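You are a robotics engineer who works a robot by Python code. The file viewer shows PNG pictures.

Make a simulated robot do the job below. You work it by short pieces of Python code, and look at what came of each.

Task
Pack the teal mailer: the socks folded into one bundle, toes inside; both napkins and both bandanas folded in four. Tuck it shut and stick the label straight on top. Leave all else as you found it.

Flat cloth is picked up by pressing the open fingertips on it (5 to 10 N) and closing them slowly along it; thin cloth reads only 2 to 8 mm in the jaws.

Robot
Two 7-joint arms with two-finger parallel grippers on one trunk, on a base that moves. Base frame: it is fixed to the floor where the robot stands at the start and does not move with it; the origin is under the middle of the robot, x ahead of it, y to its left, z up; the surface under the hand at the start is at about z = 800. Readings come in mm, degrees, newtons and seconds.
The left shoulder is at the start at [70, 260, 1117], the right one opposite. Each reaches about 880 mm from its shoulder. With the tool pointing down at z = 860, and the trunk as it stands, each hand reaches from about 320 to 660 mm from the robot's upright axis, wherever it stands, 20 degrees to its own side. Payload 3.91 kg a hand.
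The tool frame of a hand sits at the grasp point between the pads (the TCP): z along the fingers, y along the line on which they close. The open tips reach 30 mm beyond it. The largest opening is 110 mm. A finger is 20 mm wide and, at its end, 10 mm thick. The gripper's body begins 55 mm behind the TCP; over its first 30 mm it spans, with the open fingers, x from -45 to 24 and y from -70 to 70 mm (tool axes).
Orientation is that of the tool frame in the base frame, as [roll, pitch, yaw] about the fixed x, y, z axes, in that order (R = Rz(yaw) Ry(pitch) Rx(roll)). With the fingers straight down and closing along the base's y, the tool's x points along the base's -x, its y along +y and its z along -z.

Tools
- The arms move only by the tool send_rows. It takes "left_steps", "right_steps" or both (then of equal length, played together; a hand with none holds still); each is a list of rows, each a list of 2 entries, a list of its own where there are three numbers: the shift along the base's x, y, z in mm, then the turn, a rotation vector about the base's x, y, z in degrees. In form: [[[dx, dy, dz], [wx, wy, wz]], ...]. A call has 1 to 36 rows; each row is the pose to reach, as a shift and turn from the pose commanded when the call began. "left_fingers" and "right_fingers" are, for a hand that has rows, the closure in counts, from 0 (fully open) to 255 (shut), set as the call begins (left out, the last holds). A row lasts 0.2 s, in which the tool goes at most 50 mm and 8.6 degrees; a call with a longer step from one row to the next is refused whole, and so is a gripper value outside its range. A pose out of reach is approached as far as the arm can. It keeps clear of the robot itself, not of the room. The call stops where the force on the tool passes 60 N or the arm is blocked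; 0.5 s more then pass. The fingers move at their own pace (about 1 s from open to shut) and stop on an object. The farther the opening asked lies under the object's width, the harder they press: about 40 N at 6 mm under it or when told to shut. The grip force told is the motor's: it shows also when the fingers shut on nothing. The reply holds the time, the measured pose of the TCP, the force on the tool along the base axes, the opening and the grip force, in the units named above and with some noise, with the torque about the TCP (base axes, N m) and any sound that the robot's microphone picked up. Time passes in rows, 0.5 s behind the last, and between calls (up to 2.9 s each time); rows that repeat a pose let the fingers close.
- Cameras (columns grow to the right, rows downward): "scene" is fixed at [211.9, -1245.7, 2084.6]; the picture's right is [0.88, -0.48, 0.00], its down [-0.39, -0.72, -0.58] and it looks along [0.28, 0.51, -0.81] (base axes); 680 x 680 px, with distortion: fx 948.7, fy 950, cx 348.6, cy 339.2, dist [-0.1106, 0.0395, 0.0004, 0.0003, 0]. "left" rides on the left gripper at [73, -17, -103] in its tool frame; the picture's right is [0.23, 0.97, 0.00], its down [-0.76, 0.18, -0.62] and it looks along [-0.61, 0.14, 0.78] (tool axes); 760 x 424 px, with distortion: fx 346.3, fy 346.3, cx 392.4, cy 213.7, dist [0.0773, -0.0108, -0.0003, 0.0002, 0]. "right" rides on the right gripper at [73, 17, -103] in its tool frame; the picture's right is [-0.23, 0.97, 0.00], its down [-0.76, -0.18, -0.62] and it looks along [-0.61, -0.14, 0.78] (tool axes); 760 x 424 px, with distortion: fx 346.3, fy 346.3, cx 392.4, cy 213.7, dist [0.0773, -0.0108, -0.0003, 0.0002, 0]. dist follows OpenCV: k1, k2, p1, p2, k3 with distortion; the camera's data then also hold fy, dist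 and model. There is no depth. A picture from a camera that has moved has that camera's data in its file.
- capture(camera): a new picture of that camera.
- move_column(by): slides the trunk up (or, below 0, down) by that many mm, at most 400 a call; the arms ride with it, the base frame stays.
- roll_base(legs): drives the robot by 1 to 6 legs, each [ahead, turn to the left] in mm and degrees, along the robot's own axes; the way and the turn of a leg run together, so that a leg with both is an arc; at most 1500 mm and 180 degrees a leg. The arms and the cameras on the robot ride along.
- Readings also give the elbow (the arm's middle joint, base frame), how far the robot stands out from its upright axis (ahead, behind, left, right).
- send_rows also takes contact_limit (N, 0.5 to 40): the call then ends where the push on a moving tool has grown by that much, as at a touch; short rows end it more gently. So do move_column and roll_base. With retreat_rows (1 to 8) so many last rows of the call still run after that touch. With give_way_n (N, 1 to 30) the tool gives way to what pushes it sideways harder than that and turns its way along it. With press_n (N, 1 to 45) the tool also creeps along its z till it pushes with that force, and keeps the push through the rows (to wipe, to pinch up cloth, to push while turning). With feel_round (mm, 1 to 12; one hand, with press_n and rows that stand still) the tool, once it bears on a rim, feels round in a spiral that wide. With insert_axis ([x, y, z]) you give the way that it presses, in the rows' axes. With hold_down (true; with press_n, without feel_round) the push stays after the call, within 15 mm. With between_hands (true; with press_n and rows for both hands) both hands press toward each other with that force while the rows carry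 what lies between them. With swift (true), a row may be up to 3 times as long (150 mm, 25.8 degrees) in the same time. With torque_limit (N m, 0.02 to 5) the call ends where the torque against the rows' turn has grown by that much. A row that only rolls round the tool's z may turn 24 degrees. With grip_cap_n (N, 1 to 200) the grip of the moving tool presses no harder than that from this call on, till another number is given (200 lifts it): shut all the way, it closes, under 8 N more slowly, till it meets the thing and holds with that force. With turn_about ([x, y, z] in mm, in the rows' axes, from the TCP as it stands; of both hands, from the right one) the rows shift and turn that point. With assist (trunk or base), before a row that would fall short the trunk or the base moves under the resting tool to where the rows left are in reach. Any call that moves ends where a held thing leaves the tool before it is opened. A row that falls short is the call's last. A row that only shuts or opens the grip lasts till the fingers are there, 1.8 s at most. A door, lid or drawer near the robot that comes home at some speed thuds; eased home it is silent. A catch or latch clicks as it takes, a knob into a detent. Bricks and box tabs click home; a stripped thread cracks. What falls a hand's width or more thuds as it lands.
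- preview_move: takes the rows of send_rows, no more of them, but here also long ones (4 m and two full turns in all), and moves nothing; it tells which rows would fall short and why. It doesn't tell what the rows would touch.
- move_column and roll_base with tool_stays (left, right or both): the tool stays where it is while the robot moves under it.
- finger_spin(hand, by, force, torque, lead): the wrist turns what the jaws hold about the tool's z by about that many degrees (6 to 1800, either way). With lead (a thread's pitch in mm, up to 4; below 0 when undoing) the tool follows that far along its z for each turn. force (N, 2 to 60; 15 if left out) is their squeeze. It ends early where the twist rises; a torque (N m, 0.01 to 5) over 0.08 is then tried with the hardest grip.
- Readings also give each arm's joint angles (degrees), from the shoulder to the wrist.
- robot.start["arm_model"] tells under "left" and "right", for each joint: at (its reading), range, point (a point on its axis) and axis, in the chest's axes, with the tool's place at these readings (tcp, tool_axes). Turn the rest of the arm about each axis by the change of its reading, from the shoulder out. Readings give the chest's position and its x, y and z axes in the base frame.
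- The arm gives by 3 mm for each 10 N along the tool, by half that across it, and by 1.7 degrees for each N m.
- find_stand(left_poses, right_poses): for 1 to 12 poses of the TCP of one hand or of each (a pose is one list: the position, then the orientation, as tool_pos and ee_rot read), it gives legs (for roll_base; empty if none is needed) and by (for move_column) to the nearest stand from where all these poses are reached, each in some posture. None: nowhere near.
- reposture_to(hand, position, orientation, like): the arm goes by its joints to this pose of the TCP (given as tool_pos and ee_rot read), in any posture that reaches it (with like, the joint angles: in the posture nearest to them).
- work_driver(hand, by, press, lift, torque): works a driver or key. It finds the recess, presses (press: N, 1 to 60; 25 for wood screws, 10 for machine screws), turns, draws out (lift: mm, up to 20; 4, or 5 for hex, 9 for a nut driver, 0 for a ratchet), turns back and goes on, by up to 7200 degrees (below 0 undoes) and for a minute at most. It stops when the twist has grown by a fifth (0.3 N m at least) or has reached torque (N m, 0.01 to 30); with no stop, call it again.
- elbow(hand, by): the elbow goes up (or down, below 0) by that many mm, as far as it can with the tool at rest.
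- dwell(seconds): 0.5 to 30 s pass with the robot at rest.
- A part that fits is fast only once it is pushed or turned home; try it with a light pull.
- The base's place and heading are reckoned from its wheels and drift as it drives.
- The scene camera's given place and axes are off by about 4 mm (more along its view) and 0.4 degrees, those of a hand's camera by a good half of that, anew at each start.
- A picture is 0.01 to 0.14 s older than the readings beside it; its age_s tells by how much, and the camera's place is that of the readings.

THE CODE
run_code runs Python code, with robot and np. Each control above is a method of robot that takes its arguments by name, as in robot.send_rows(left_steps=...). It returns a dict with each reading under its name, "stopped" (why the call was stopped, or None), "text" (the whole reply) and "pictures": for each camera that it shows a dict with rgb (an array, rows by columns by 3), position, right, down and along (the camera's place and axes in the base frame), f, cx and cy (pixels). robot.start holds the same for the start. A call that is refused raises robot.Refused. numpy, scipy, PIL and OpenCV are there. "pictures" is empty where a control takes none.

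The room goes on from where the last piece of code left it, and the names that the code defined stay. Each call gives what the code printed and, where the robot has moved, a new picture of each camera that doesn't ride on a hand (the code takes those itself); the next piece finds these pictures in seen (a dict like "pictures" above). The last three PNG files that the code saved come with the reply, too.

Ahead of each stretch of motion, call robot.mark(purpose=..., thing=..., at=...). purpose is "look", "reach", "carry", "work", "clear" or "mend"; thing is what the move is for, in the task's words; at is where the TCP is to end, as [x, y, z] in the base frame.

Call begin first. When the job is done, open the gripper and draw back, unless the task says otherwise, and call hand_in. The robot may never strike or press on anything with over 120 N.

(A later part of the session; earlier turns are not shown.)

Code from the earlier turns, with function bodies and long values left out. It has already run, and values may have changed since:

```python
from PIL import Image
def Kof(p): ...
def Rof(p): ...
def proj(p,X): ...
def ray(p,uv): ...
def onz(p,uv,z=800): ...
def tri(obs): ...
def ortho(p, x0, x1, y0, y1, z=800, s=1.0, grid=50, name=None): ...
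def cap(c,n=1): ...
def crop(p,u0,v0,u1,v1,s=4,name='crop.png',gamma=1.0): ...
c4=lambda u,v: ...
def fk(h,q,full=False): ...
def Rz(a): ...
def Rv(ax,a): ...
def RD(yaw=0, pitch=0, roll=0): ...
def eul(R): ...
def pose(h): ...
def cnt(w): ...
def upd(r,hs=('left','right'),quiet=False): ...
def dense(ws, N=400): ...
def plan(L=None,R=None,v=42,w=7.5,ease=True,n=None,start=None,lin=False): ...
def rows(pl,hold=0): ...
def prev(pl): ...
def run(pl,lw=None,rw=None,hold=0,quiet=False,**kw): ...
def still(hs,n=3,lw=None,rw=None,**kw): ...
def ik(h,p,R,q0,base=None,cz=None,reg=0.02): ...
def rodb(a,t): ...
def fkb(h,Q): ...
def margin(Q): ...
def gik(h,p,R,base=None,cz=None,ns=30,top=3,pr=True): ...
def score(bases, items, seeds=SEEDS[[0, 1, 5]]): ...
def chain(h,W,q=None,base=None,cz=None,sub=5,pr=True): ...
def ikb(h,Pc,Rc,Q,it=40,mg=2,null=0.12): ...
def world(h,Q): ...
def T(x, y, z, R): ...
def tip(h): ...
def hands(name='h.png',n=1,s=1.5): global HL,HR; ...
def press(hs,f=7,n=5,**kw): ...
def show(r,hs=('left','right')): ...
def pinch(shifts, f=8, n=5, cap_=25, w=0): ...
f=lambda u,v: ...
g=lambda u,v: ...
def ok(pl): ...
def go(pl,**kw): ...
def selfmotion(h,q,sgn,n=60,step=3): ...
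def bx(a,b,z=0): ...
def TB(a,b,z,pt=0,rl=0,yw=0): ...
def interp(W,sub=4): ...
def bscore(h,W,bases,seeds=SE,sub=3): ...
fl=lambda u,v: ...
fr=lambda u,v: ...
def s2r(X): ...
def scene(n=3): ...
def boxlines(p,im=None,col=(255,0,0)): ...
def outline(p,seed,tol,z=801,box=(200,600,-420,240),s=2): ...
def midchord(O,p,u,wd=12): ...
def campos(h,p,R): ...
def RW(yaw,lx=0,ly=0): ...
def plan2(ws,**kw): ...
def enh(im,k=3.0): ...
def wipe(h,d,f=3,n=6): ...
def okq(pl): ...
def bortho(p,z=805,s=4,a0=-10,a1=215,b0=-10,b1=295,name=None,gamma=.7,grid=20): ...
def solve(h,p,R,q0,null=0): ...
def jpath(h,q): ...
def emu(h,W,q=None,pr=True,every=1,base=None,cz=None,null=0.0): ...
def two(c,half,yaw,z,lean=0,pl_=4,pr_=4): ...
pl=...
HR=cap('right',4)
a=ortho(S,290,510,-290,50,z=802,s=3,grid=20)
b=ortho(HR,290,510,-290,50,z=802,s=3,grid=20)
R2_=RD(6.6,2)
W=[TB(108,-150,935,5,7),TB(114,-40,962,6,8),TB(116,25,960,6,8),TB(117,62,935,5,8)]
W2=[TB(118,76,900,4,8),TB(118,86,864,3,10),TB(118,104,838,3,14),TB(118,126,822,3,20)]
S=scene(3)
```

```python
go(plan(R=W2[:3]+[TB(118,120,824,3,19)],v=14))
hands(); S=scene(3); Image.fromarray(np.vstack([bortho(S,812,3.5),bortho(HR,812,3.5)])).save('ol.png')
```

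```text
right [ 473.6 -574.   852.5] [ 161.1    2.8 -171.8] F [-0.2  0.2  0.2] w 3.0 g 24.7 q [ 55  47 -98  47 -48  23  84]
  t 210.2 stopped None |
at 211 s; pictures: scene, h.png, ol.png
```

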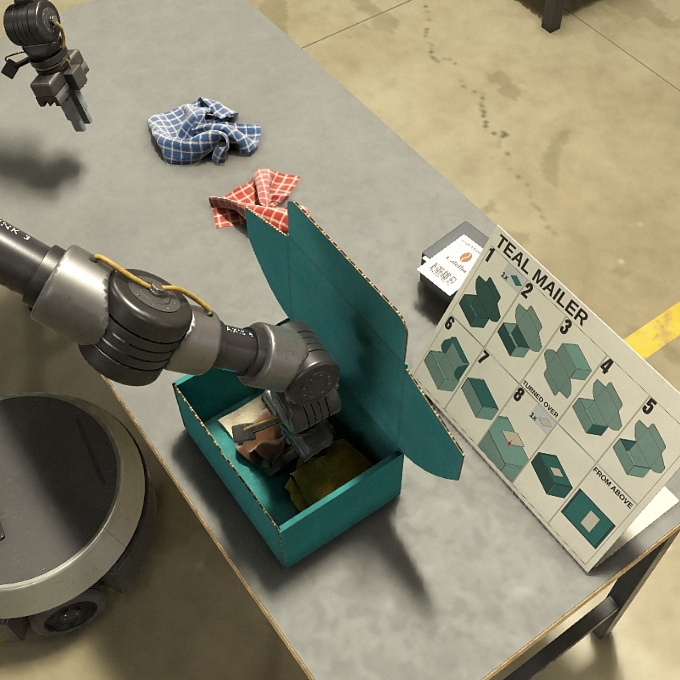

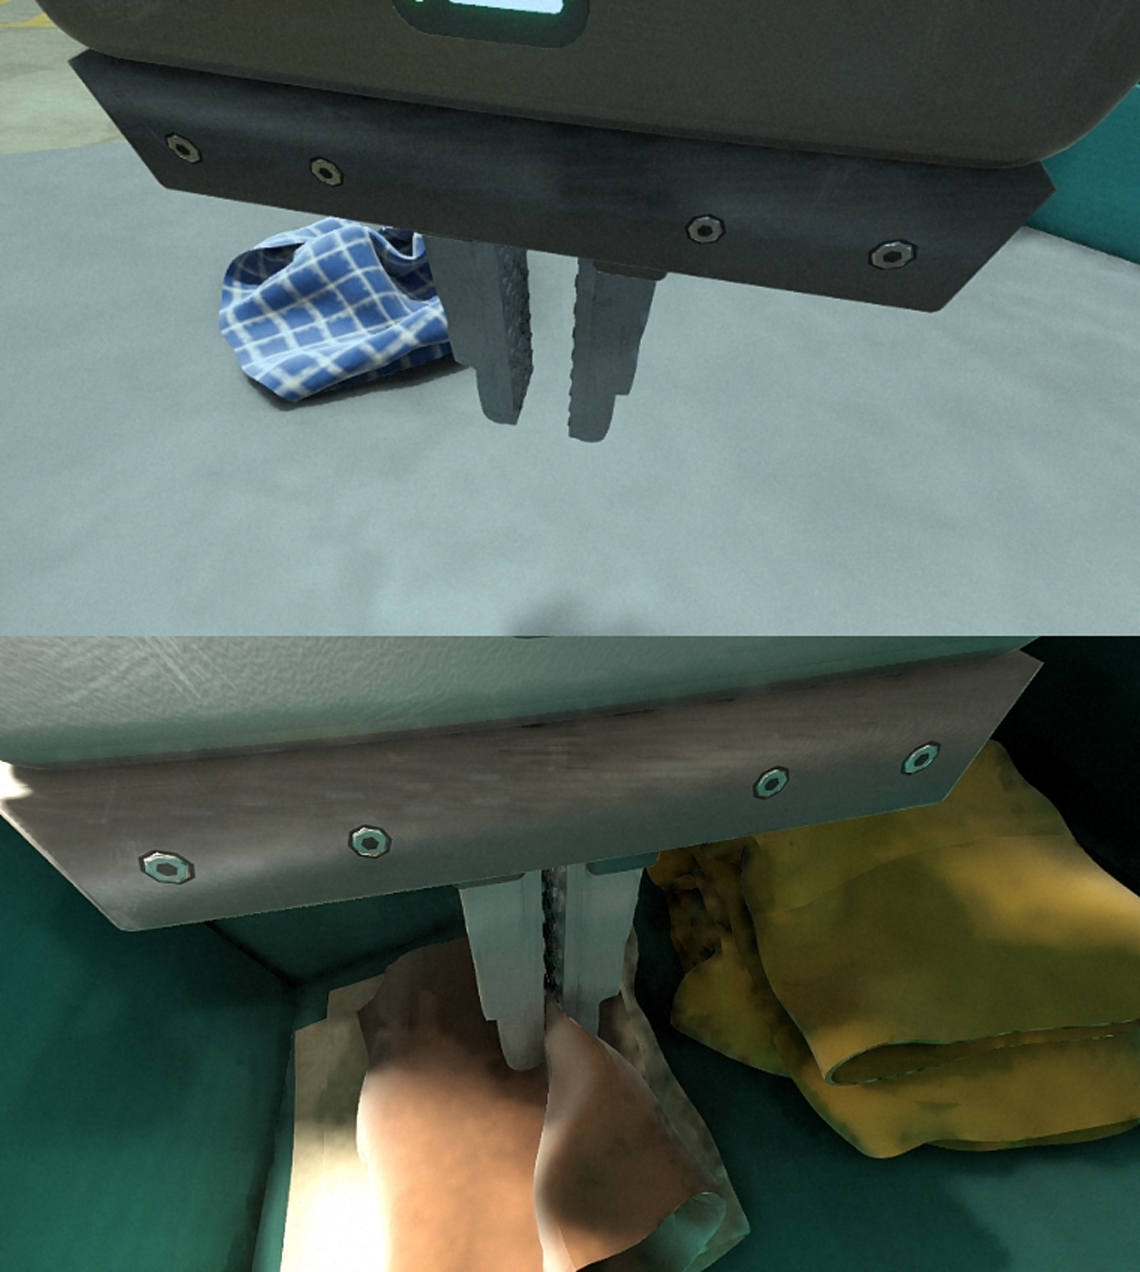

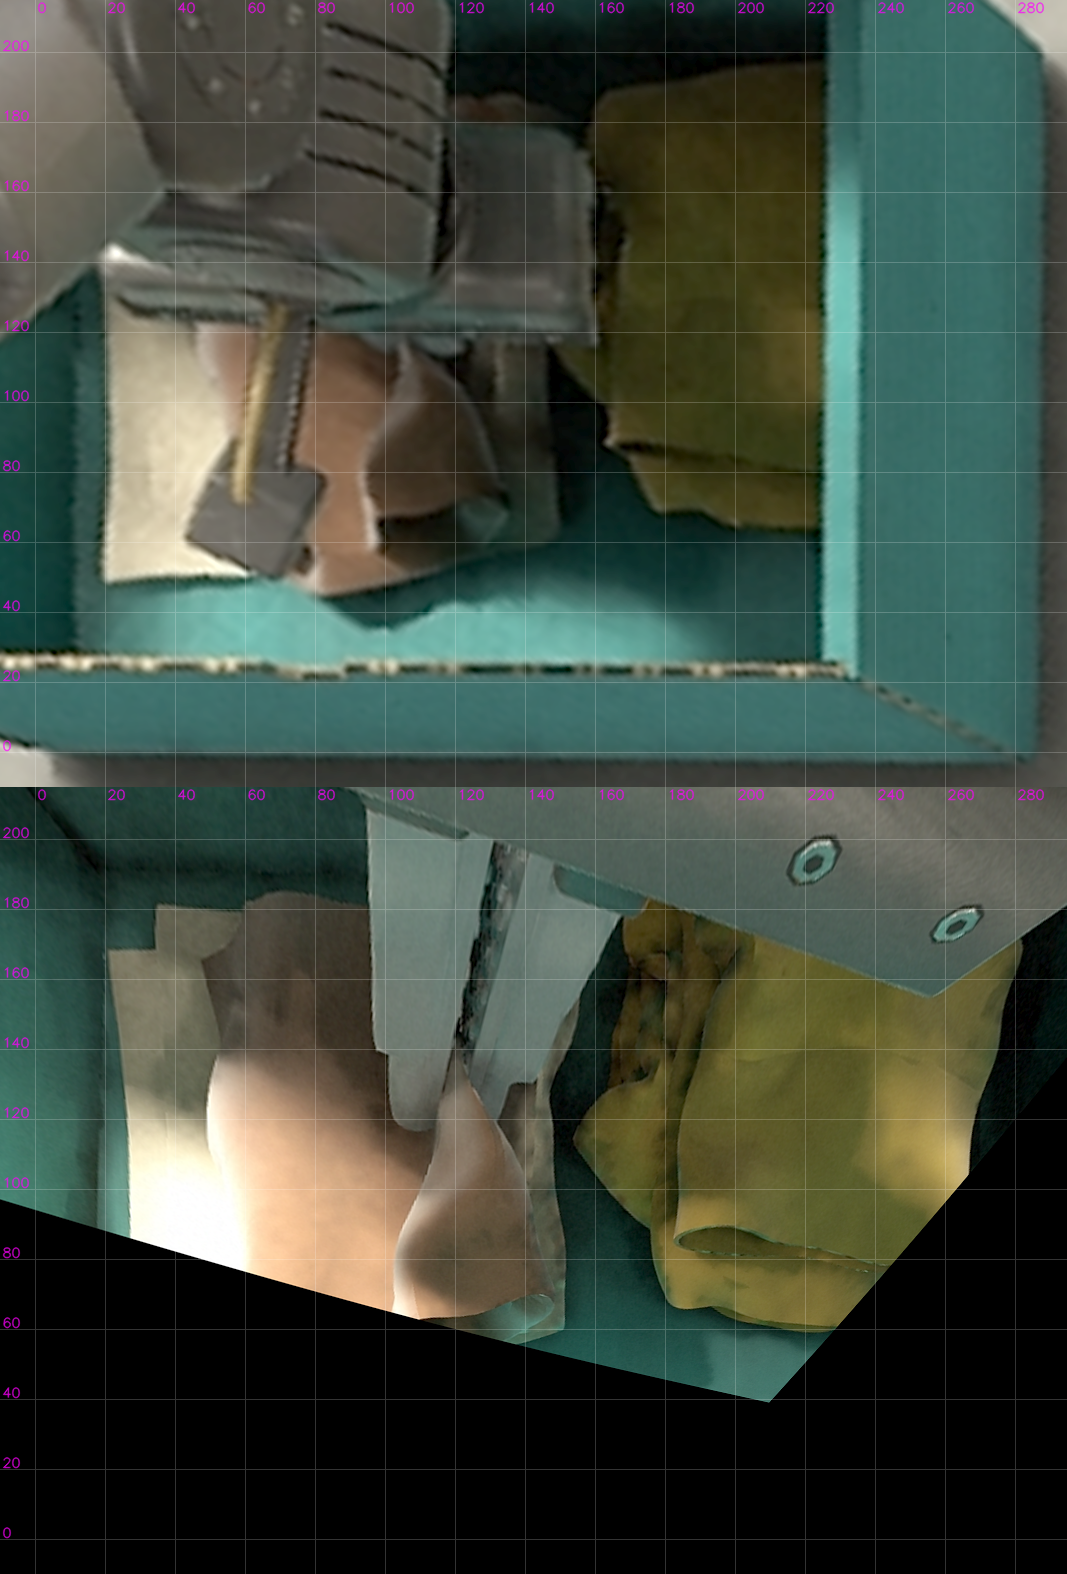

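```python
robot.mark(purpose='mend',thing='brown napkin, curled ends',at=TB(118,34,930,4,12)[0].tolist())
go(plan(R=[TB(118,95,868,3,16),TB(118,60,918,4,13),TB(118,34,934,4,12)],v=18))
hands(); S=scene(4); crop(S,160,280,390,500,s=5,name='c.png',gamma=.6);
```

```text
right [ 459.1 -485.3  964.3] [ 167.7    4.3 -171.7] F [-0.1  0.2  0. ] w 3.0 g 24.5 q [ 63  59 -91  92 -58  -5 110]
  t 213.3 stopped None |
at 214 s; pictures: scene, h.png, c.png
```

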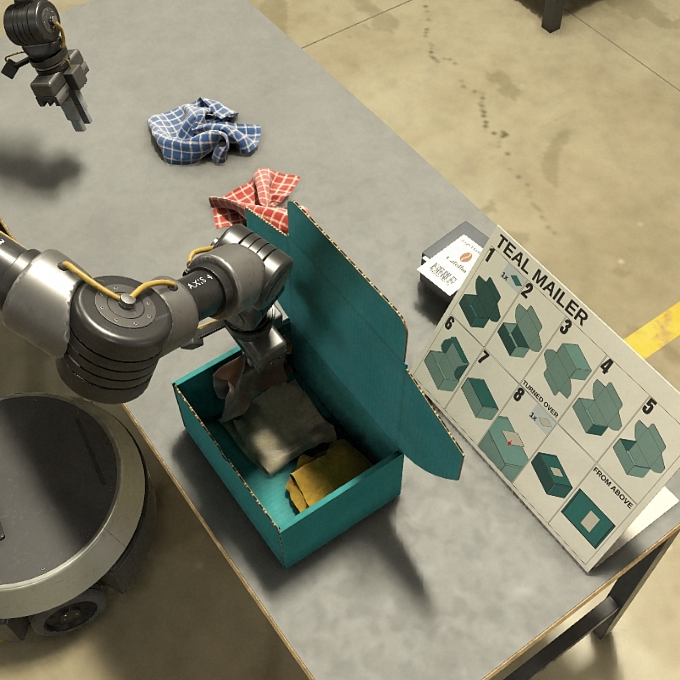

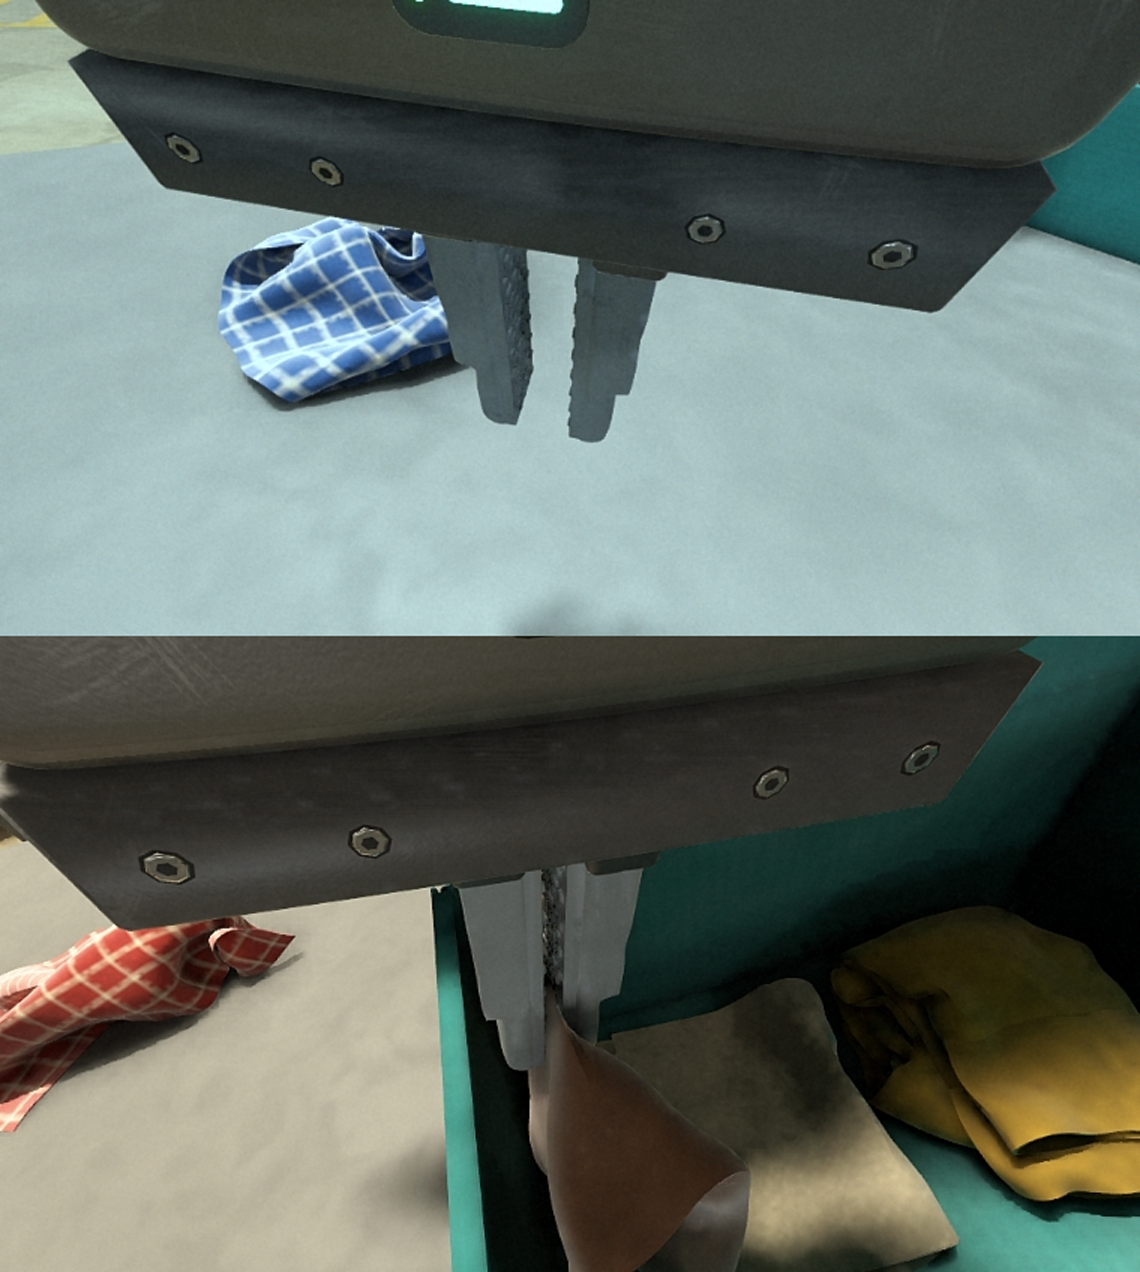

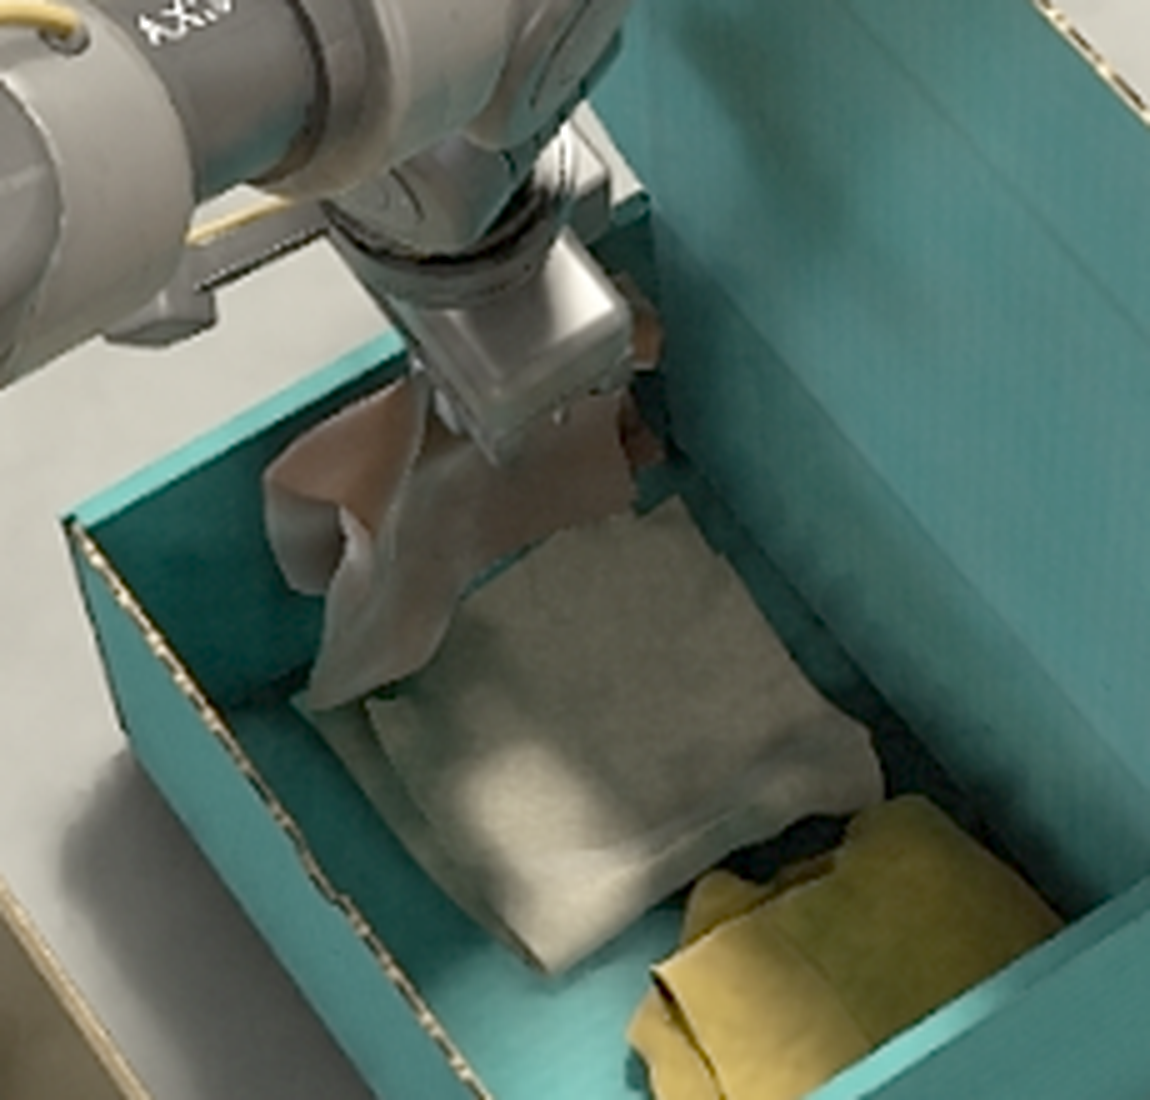

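```python
robot.mark(purpose='carry',thing='brown napkin into the mailer',at=TB(118,130,824,3,22)[0].tolist())
go(plan(R=[TB(118,29,915,4,13),TB(118,40,903,4,14),TB(118,68,891,3,16),TB(118,97,864,3,18),TB(118,118,838,3,20),TB(118,130,824,3,22)],v=13))
hands(); S=scene(3); Image.fromarray(np.vstack([bortho(S,812,3.5),bortho(HR,812,3.5)])).save('ol.png')
```

```text
right [ 473.8 -585.   852.1] [ 158.3    2.9 -171.8] F [0.3 0.3 0.5] w 3.0 g 24.4 q [ 55  44 -99  38 -50  31  80]
  t 217.3 stopped None |
at 217 s; pictures: scene, h.png, ol.png
```

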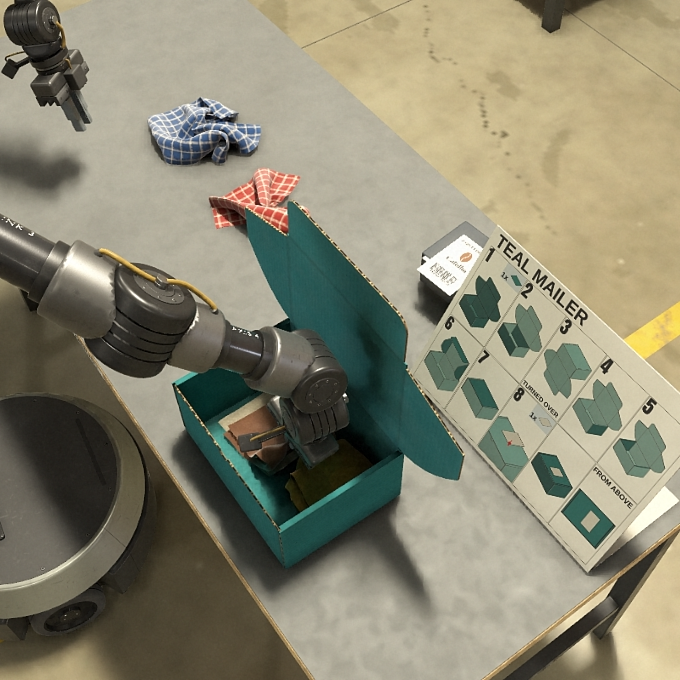

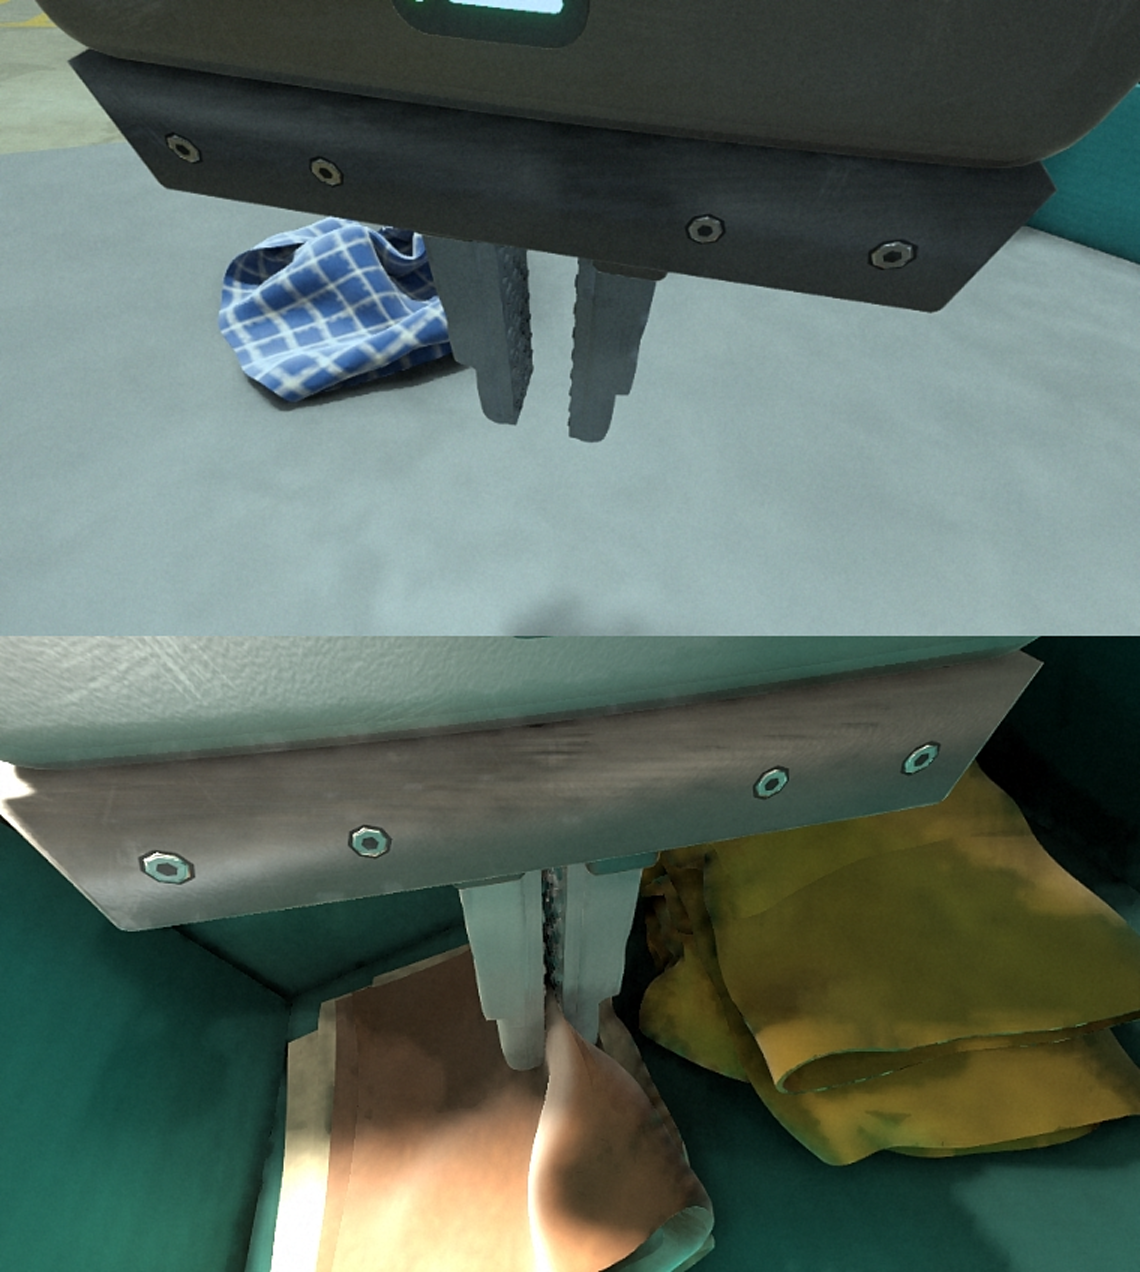

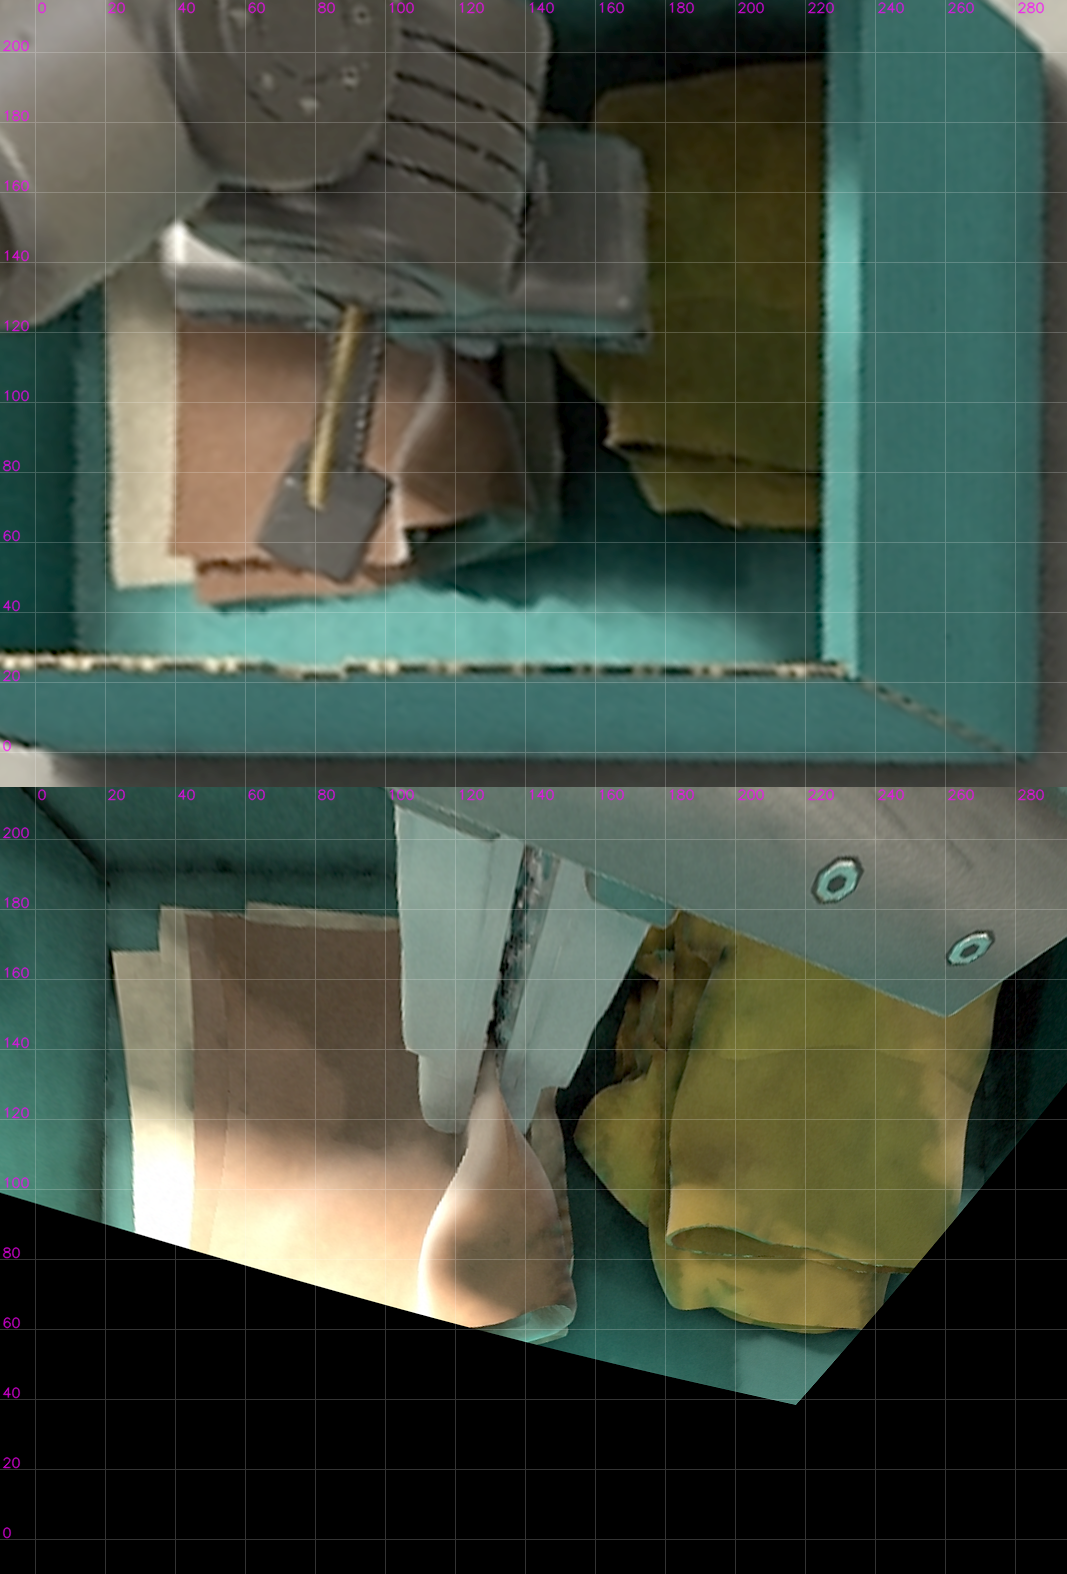

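```python
print(pose('right'),pose('left'))
hands()
```

```text
(array([ 473.8, -585. ,  852.1]), array([[-1. , -0.2, -0. ],
       [-0.1,  0.9,  0.4],
       [-0.1,  0.4, -0.9]])) (array([406.4, 175.9, 931.3]), array([[-0.7,  0.7,  0.1],
       [ 0.7,  0.7, -0.2],
       [-0.2, -0. , -1. ]]))
at 217 s; pictures: h.png
```

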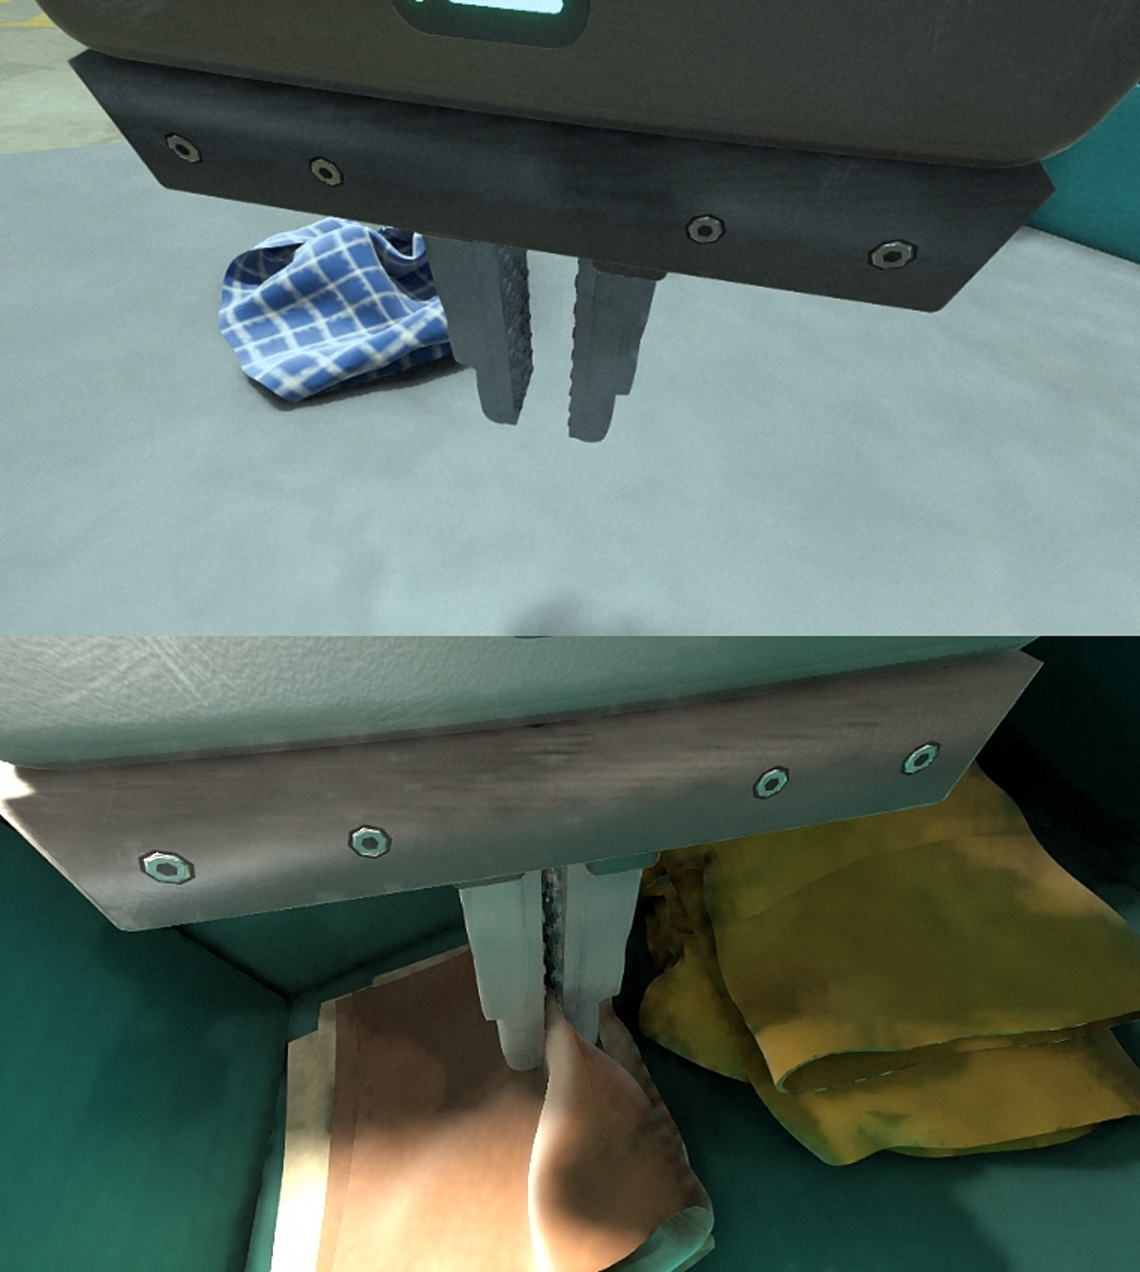

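```python
W=[TB(118,146,832,3,22),TB(118,157,858,4,18),TB(105,130,915,8,8),TB(70,80,965,10,0)]
robot.mark(purpose='clear',thing='brown napkin',at=W[-1][0].round().tolist())
still(('right',),1,rw=16,grip_cap_n=200)
go(plan(R=W,v=28))
hands()
P=scene(); crop(P,230,150,680,520,2.6,'sc.png')
```

```text
right [ 473.9 -585.1  852. ] [ 158.3    2.9 -171.8] F [0.1 0.6 0.4] w 15.8 g 0.1 q [ 55  44 -99  38 -50  31  80]
  t 217.8 stopped None | 
  right [ 414.5 -532.7  996. ] [ 179.8   10.  -171.2] F [-0.5 -0.3  0.3] w 15.8 g 0.1 q [ 62  70 -90 109 -58 -21 113]
  t 220.2 stopped None | 
at 220 s; pictures: scene, h.png, sc.png
```

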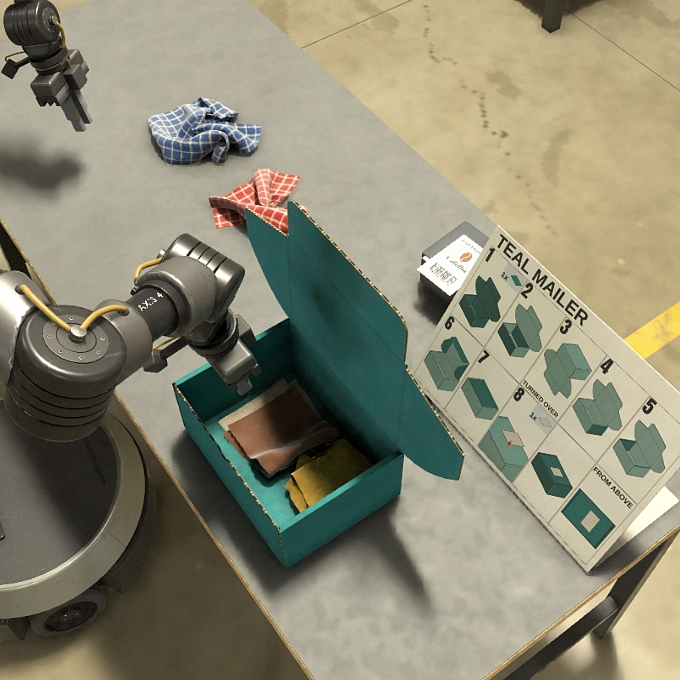

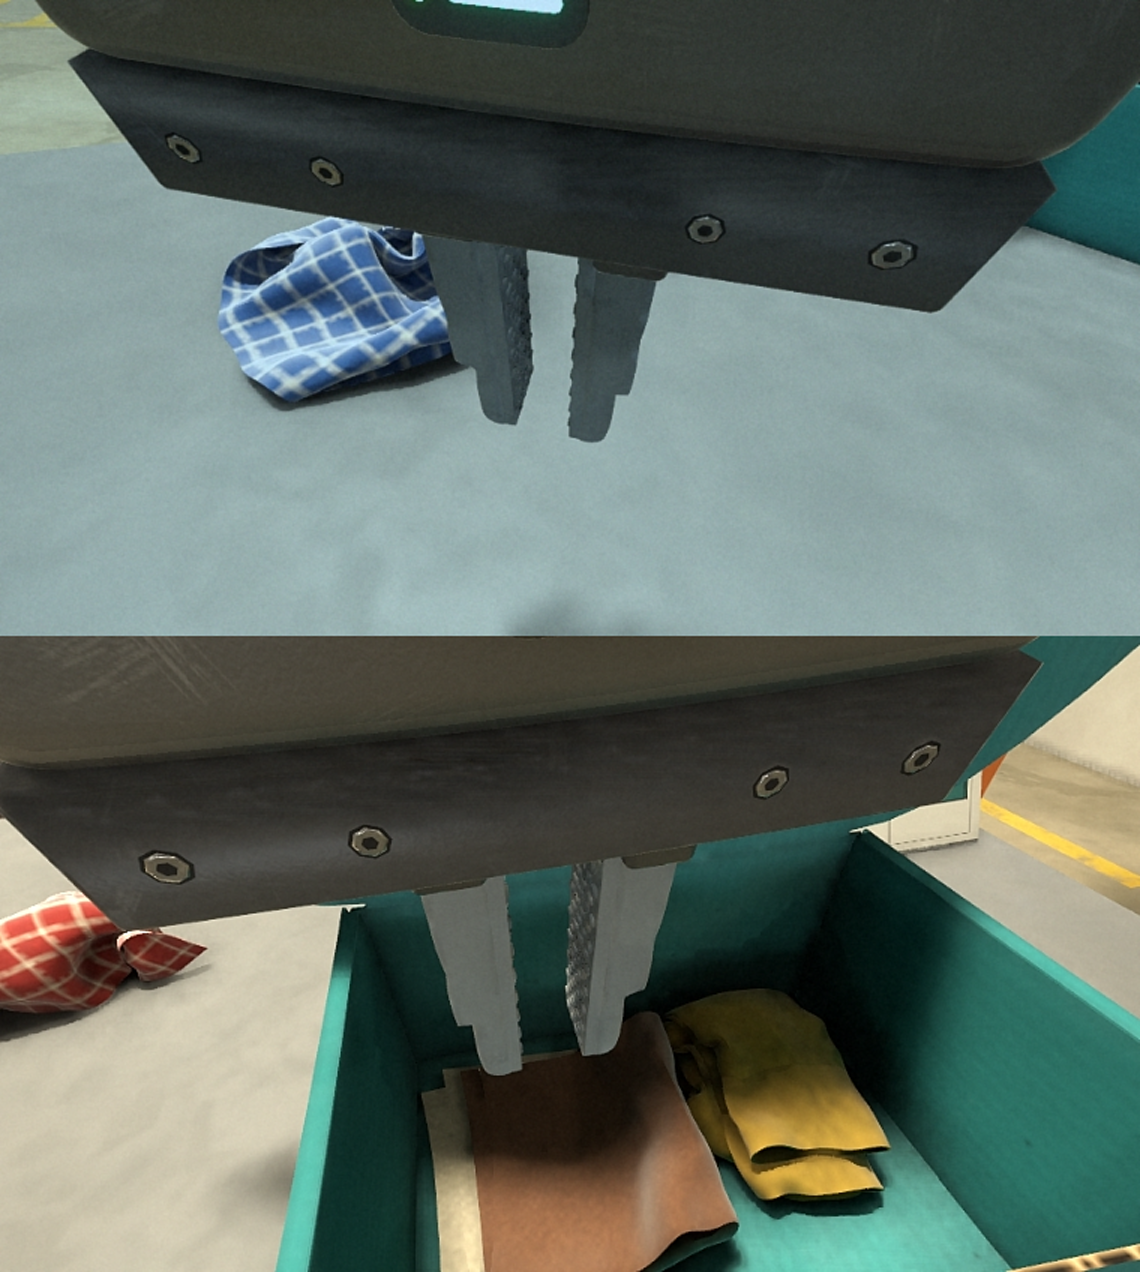

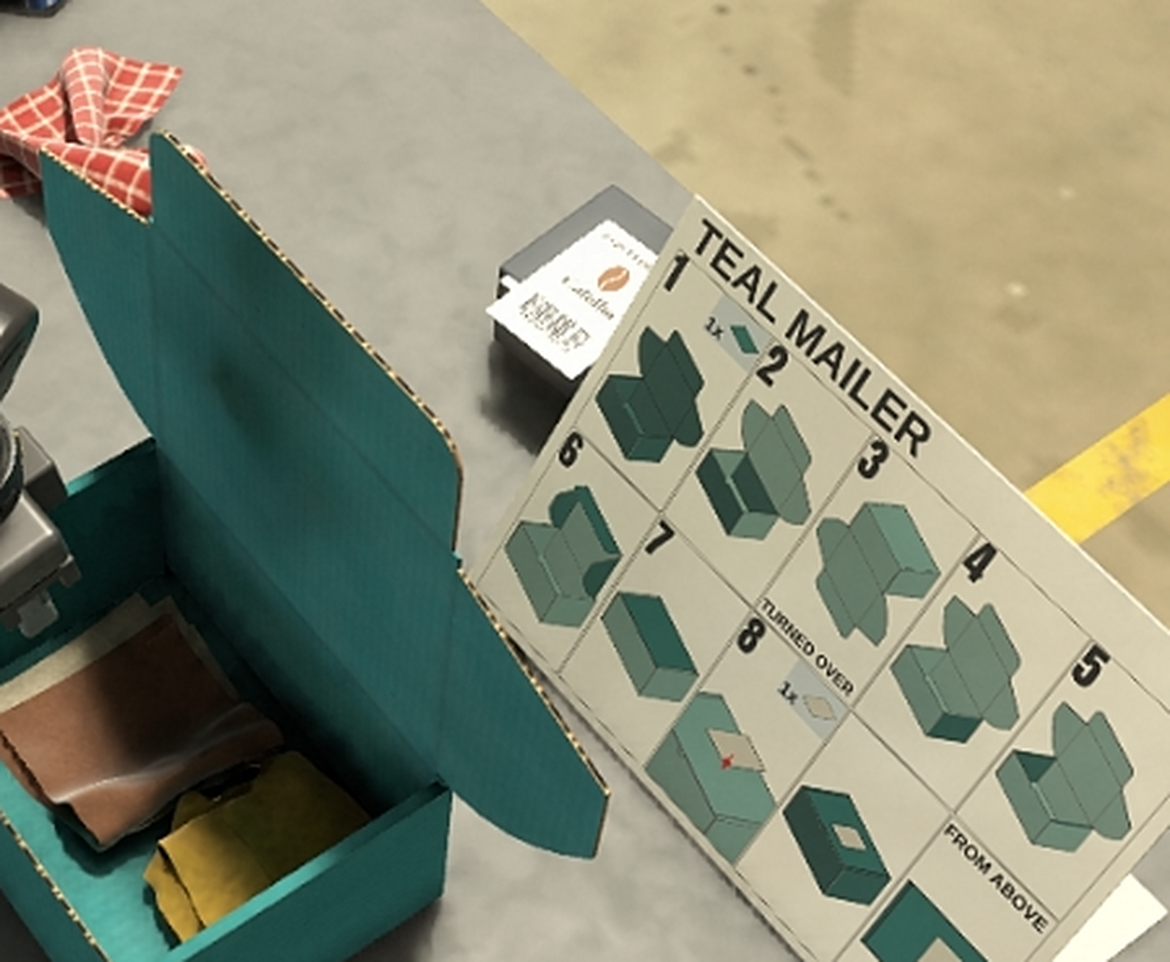

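```python
P=scene(8)
crop(P,135,80,315,250,6.5,'a.png')
ortho(P,480,800,-320,300,z=808,s=2,name='b.png')
HR=cap('right',4); HL=cap('left',4)
```

```text
at 220 s; pictures: a.png, b.png
```

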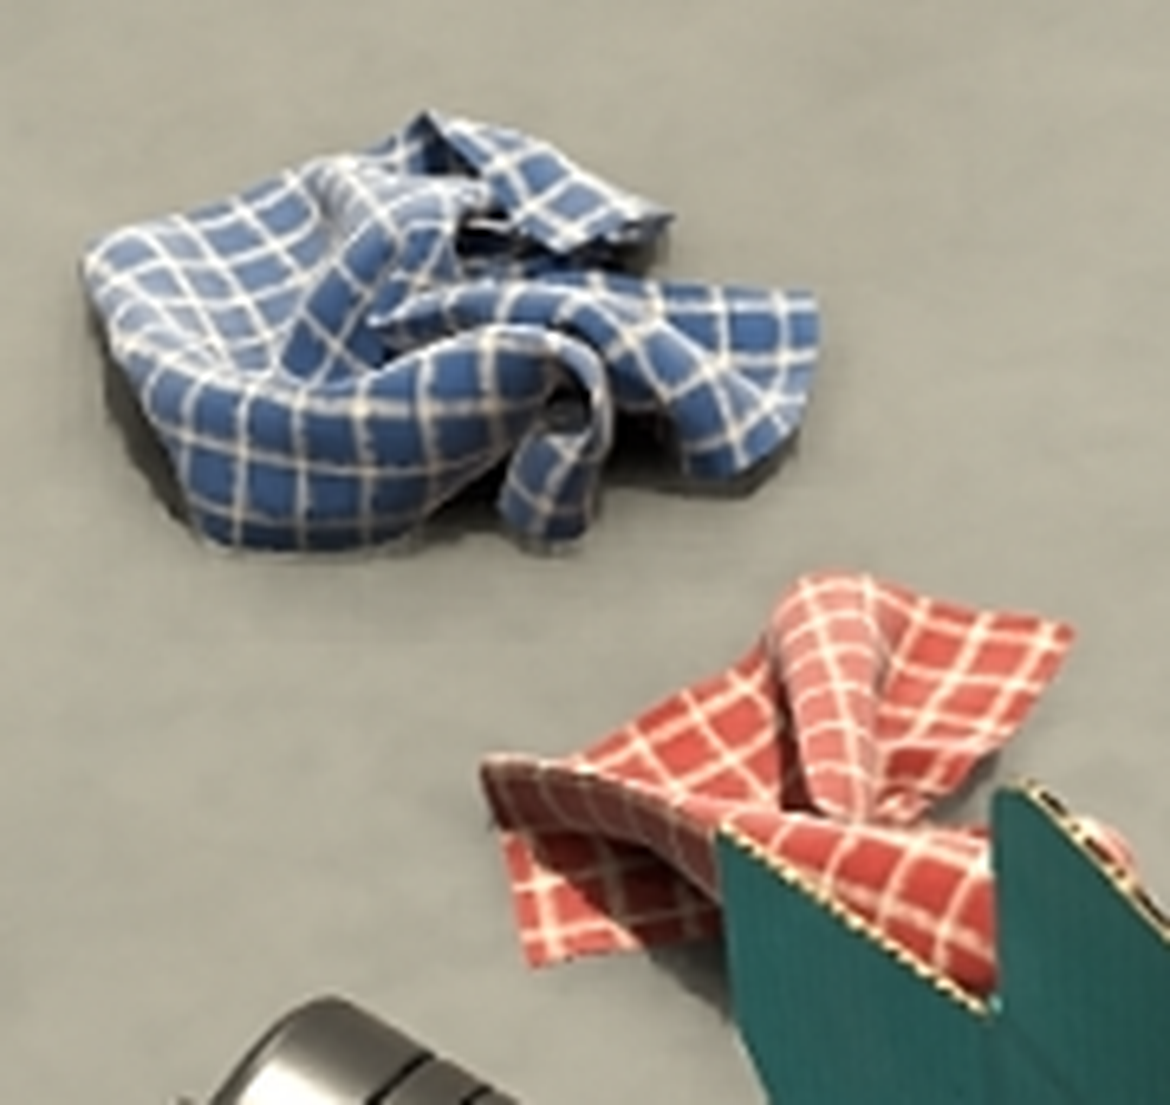

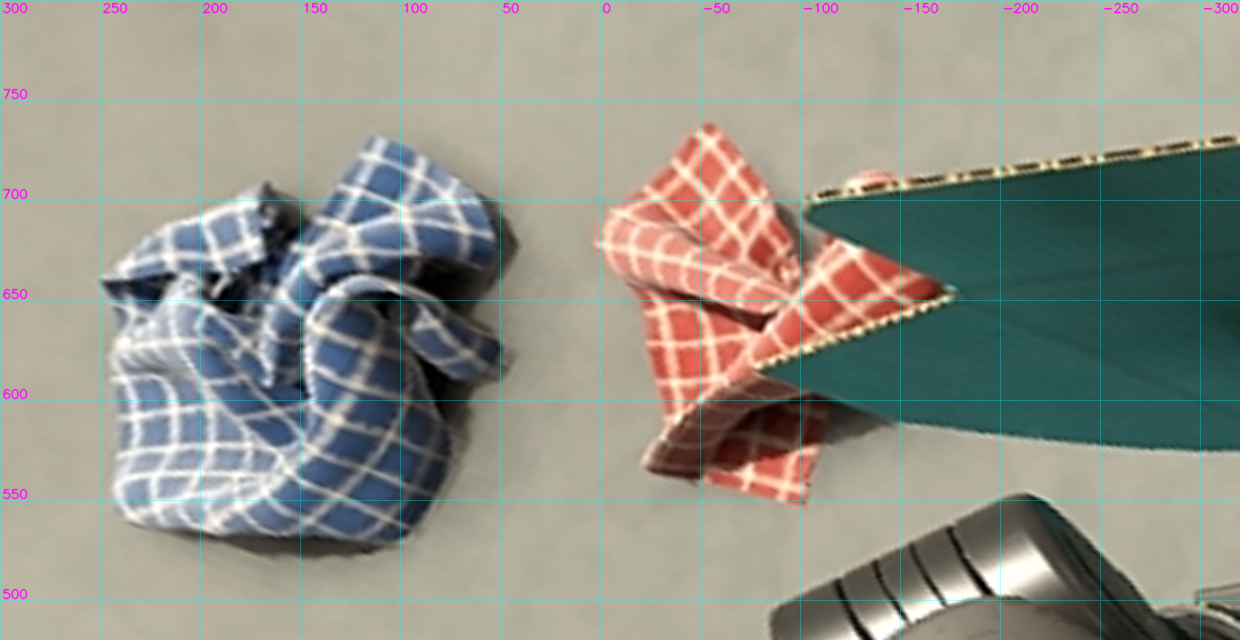

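```python
Wr=[T(385,-440,968,RD(10,12,0)),T(450,-235,925,RD(12,22,0))]
Wl=[T(440,130,900,RW(-42,14,-14)),T(510,40,895,RD(-35,22,0))]
pl=plan(L=Wl,R=Wr,v=40)
emu('right',pl['right'],every=2);emu('left',pl['left'],every=3)
print(okq(pl))
robot.mark(purpose='reach',thing='red bandana',at=[545,-100,830])
go(pl,lw=36,rw=36)
hands(n=3)
a=ortho(HL,500,790,-320,60,z=805,s=2.6);b=ortho(HR,500,790,-320,60,z=805,s=2.6)
Image.fromarray(np.vstack([a,b])).save('o.png')
```

```text
1 [  62   69  -90  113  -59  -24  117    0  209 -685 1347]
3 [  61   64  -91  123  -63  -34  130    0  235 -669 1330]
5 [  61   52  -93  126  -69  -41  145    0  289 -624 1301]
7 [  61   40  -95  123  -72  -48  153    0  334 -565 1273]
9 [  59   31  -95  114  -69  -52  151    0  358 -512 1249]
10 [  59   29  -95  111  -68  -52  149    0  361 -501 1244]
1 [  31   45  -55  109  -70  -38   85    0  239  427 1190]
4 [  31   40  -55  107  -65  -43   85    0  251  399 1171]
7 [  34   32  -56  100  -65  -47   87    0  278  355 1158]
10 [  37   26  -57   94  -64  -50   87    0  299  319 1153]
OK
  left [500.   46.4 926.8] [179.7  21.8 144.6] F [-0.2  0.5  0.4] w 36.0 g 0.0 q [ 36  26 -57  94 -65 -50  87]
  right [ 438.9 -236.9  956.9] [-180.    22.1 -168.1] F [-0.6 -0.4  0.4] w 36.0 g 0.1 q [ 59  29 -95 112 -68 -52 150]
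  t 222.8 stopped None |
at 223 s; pictures: scene, h.png, o.png
```

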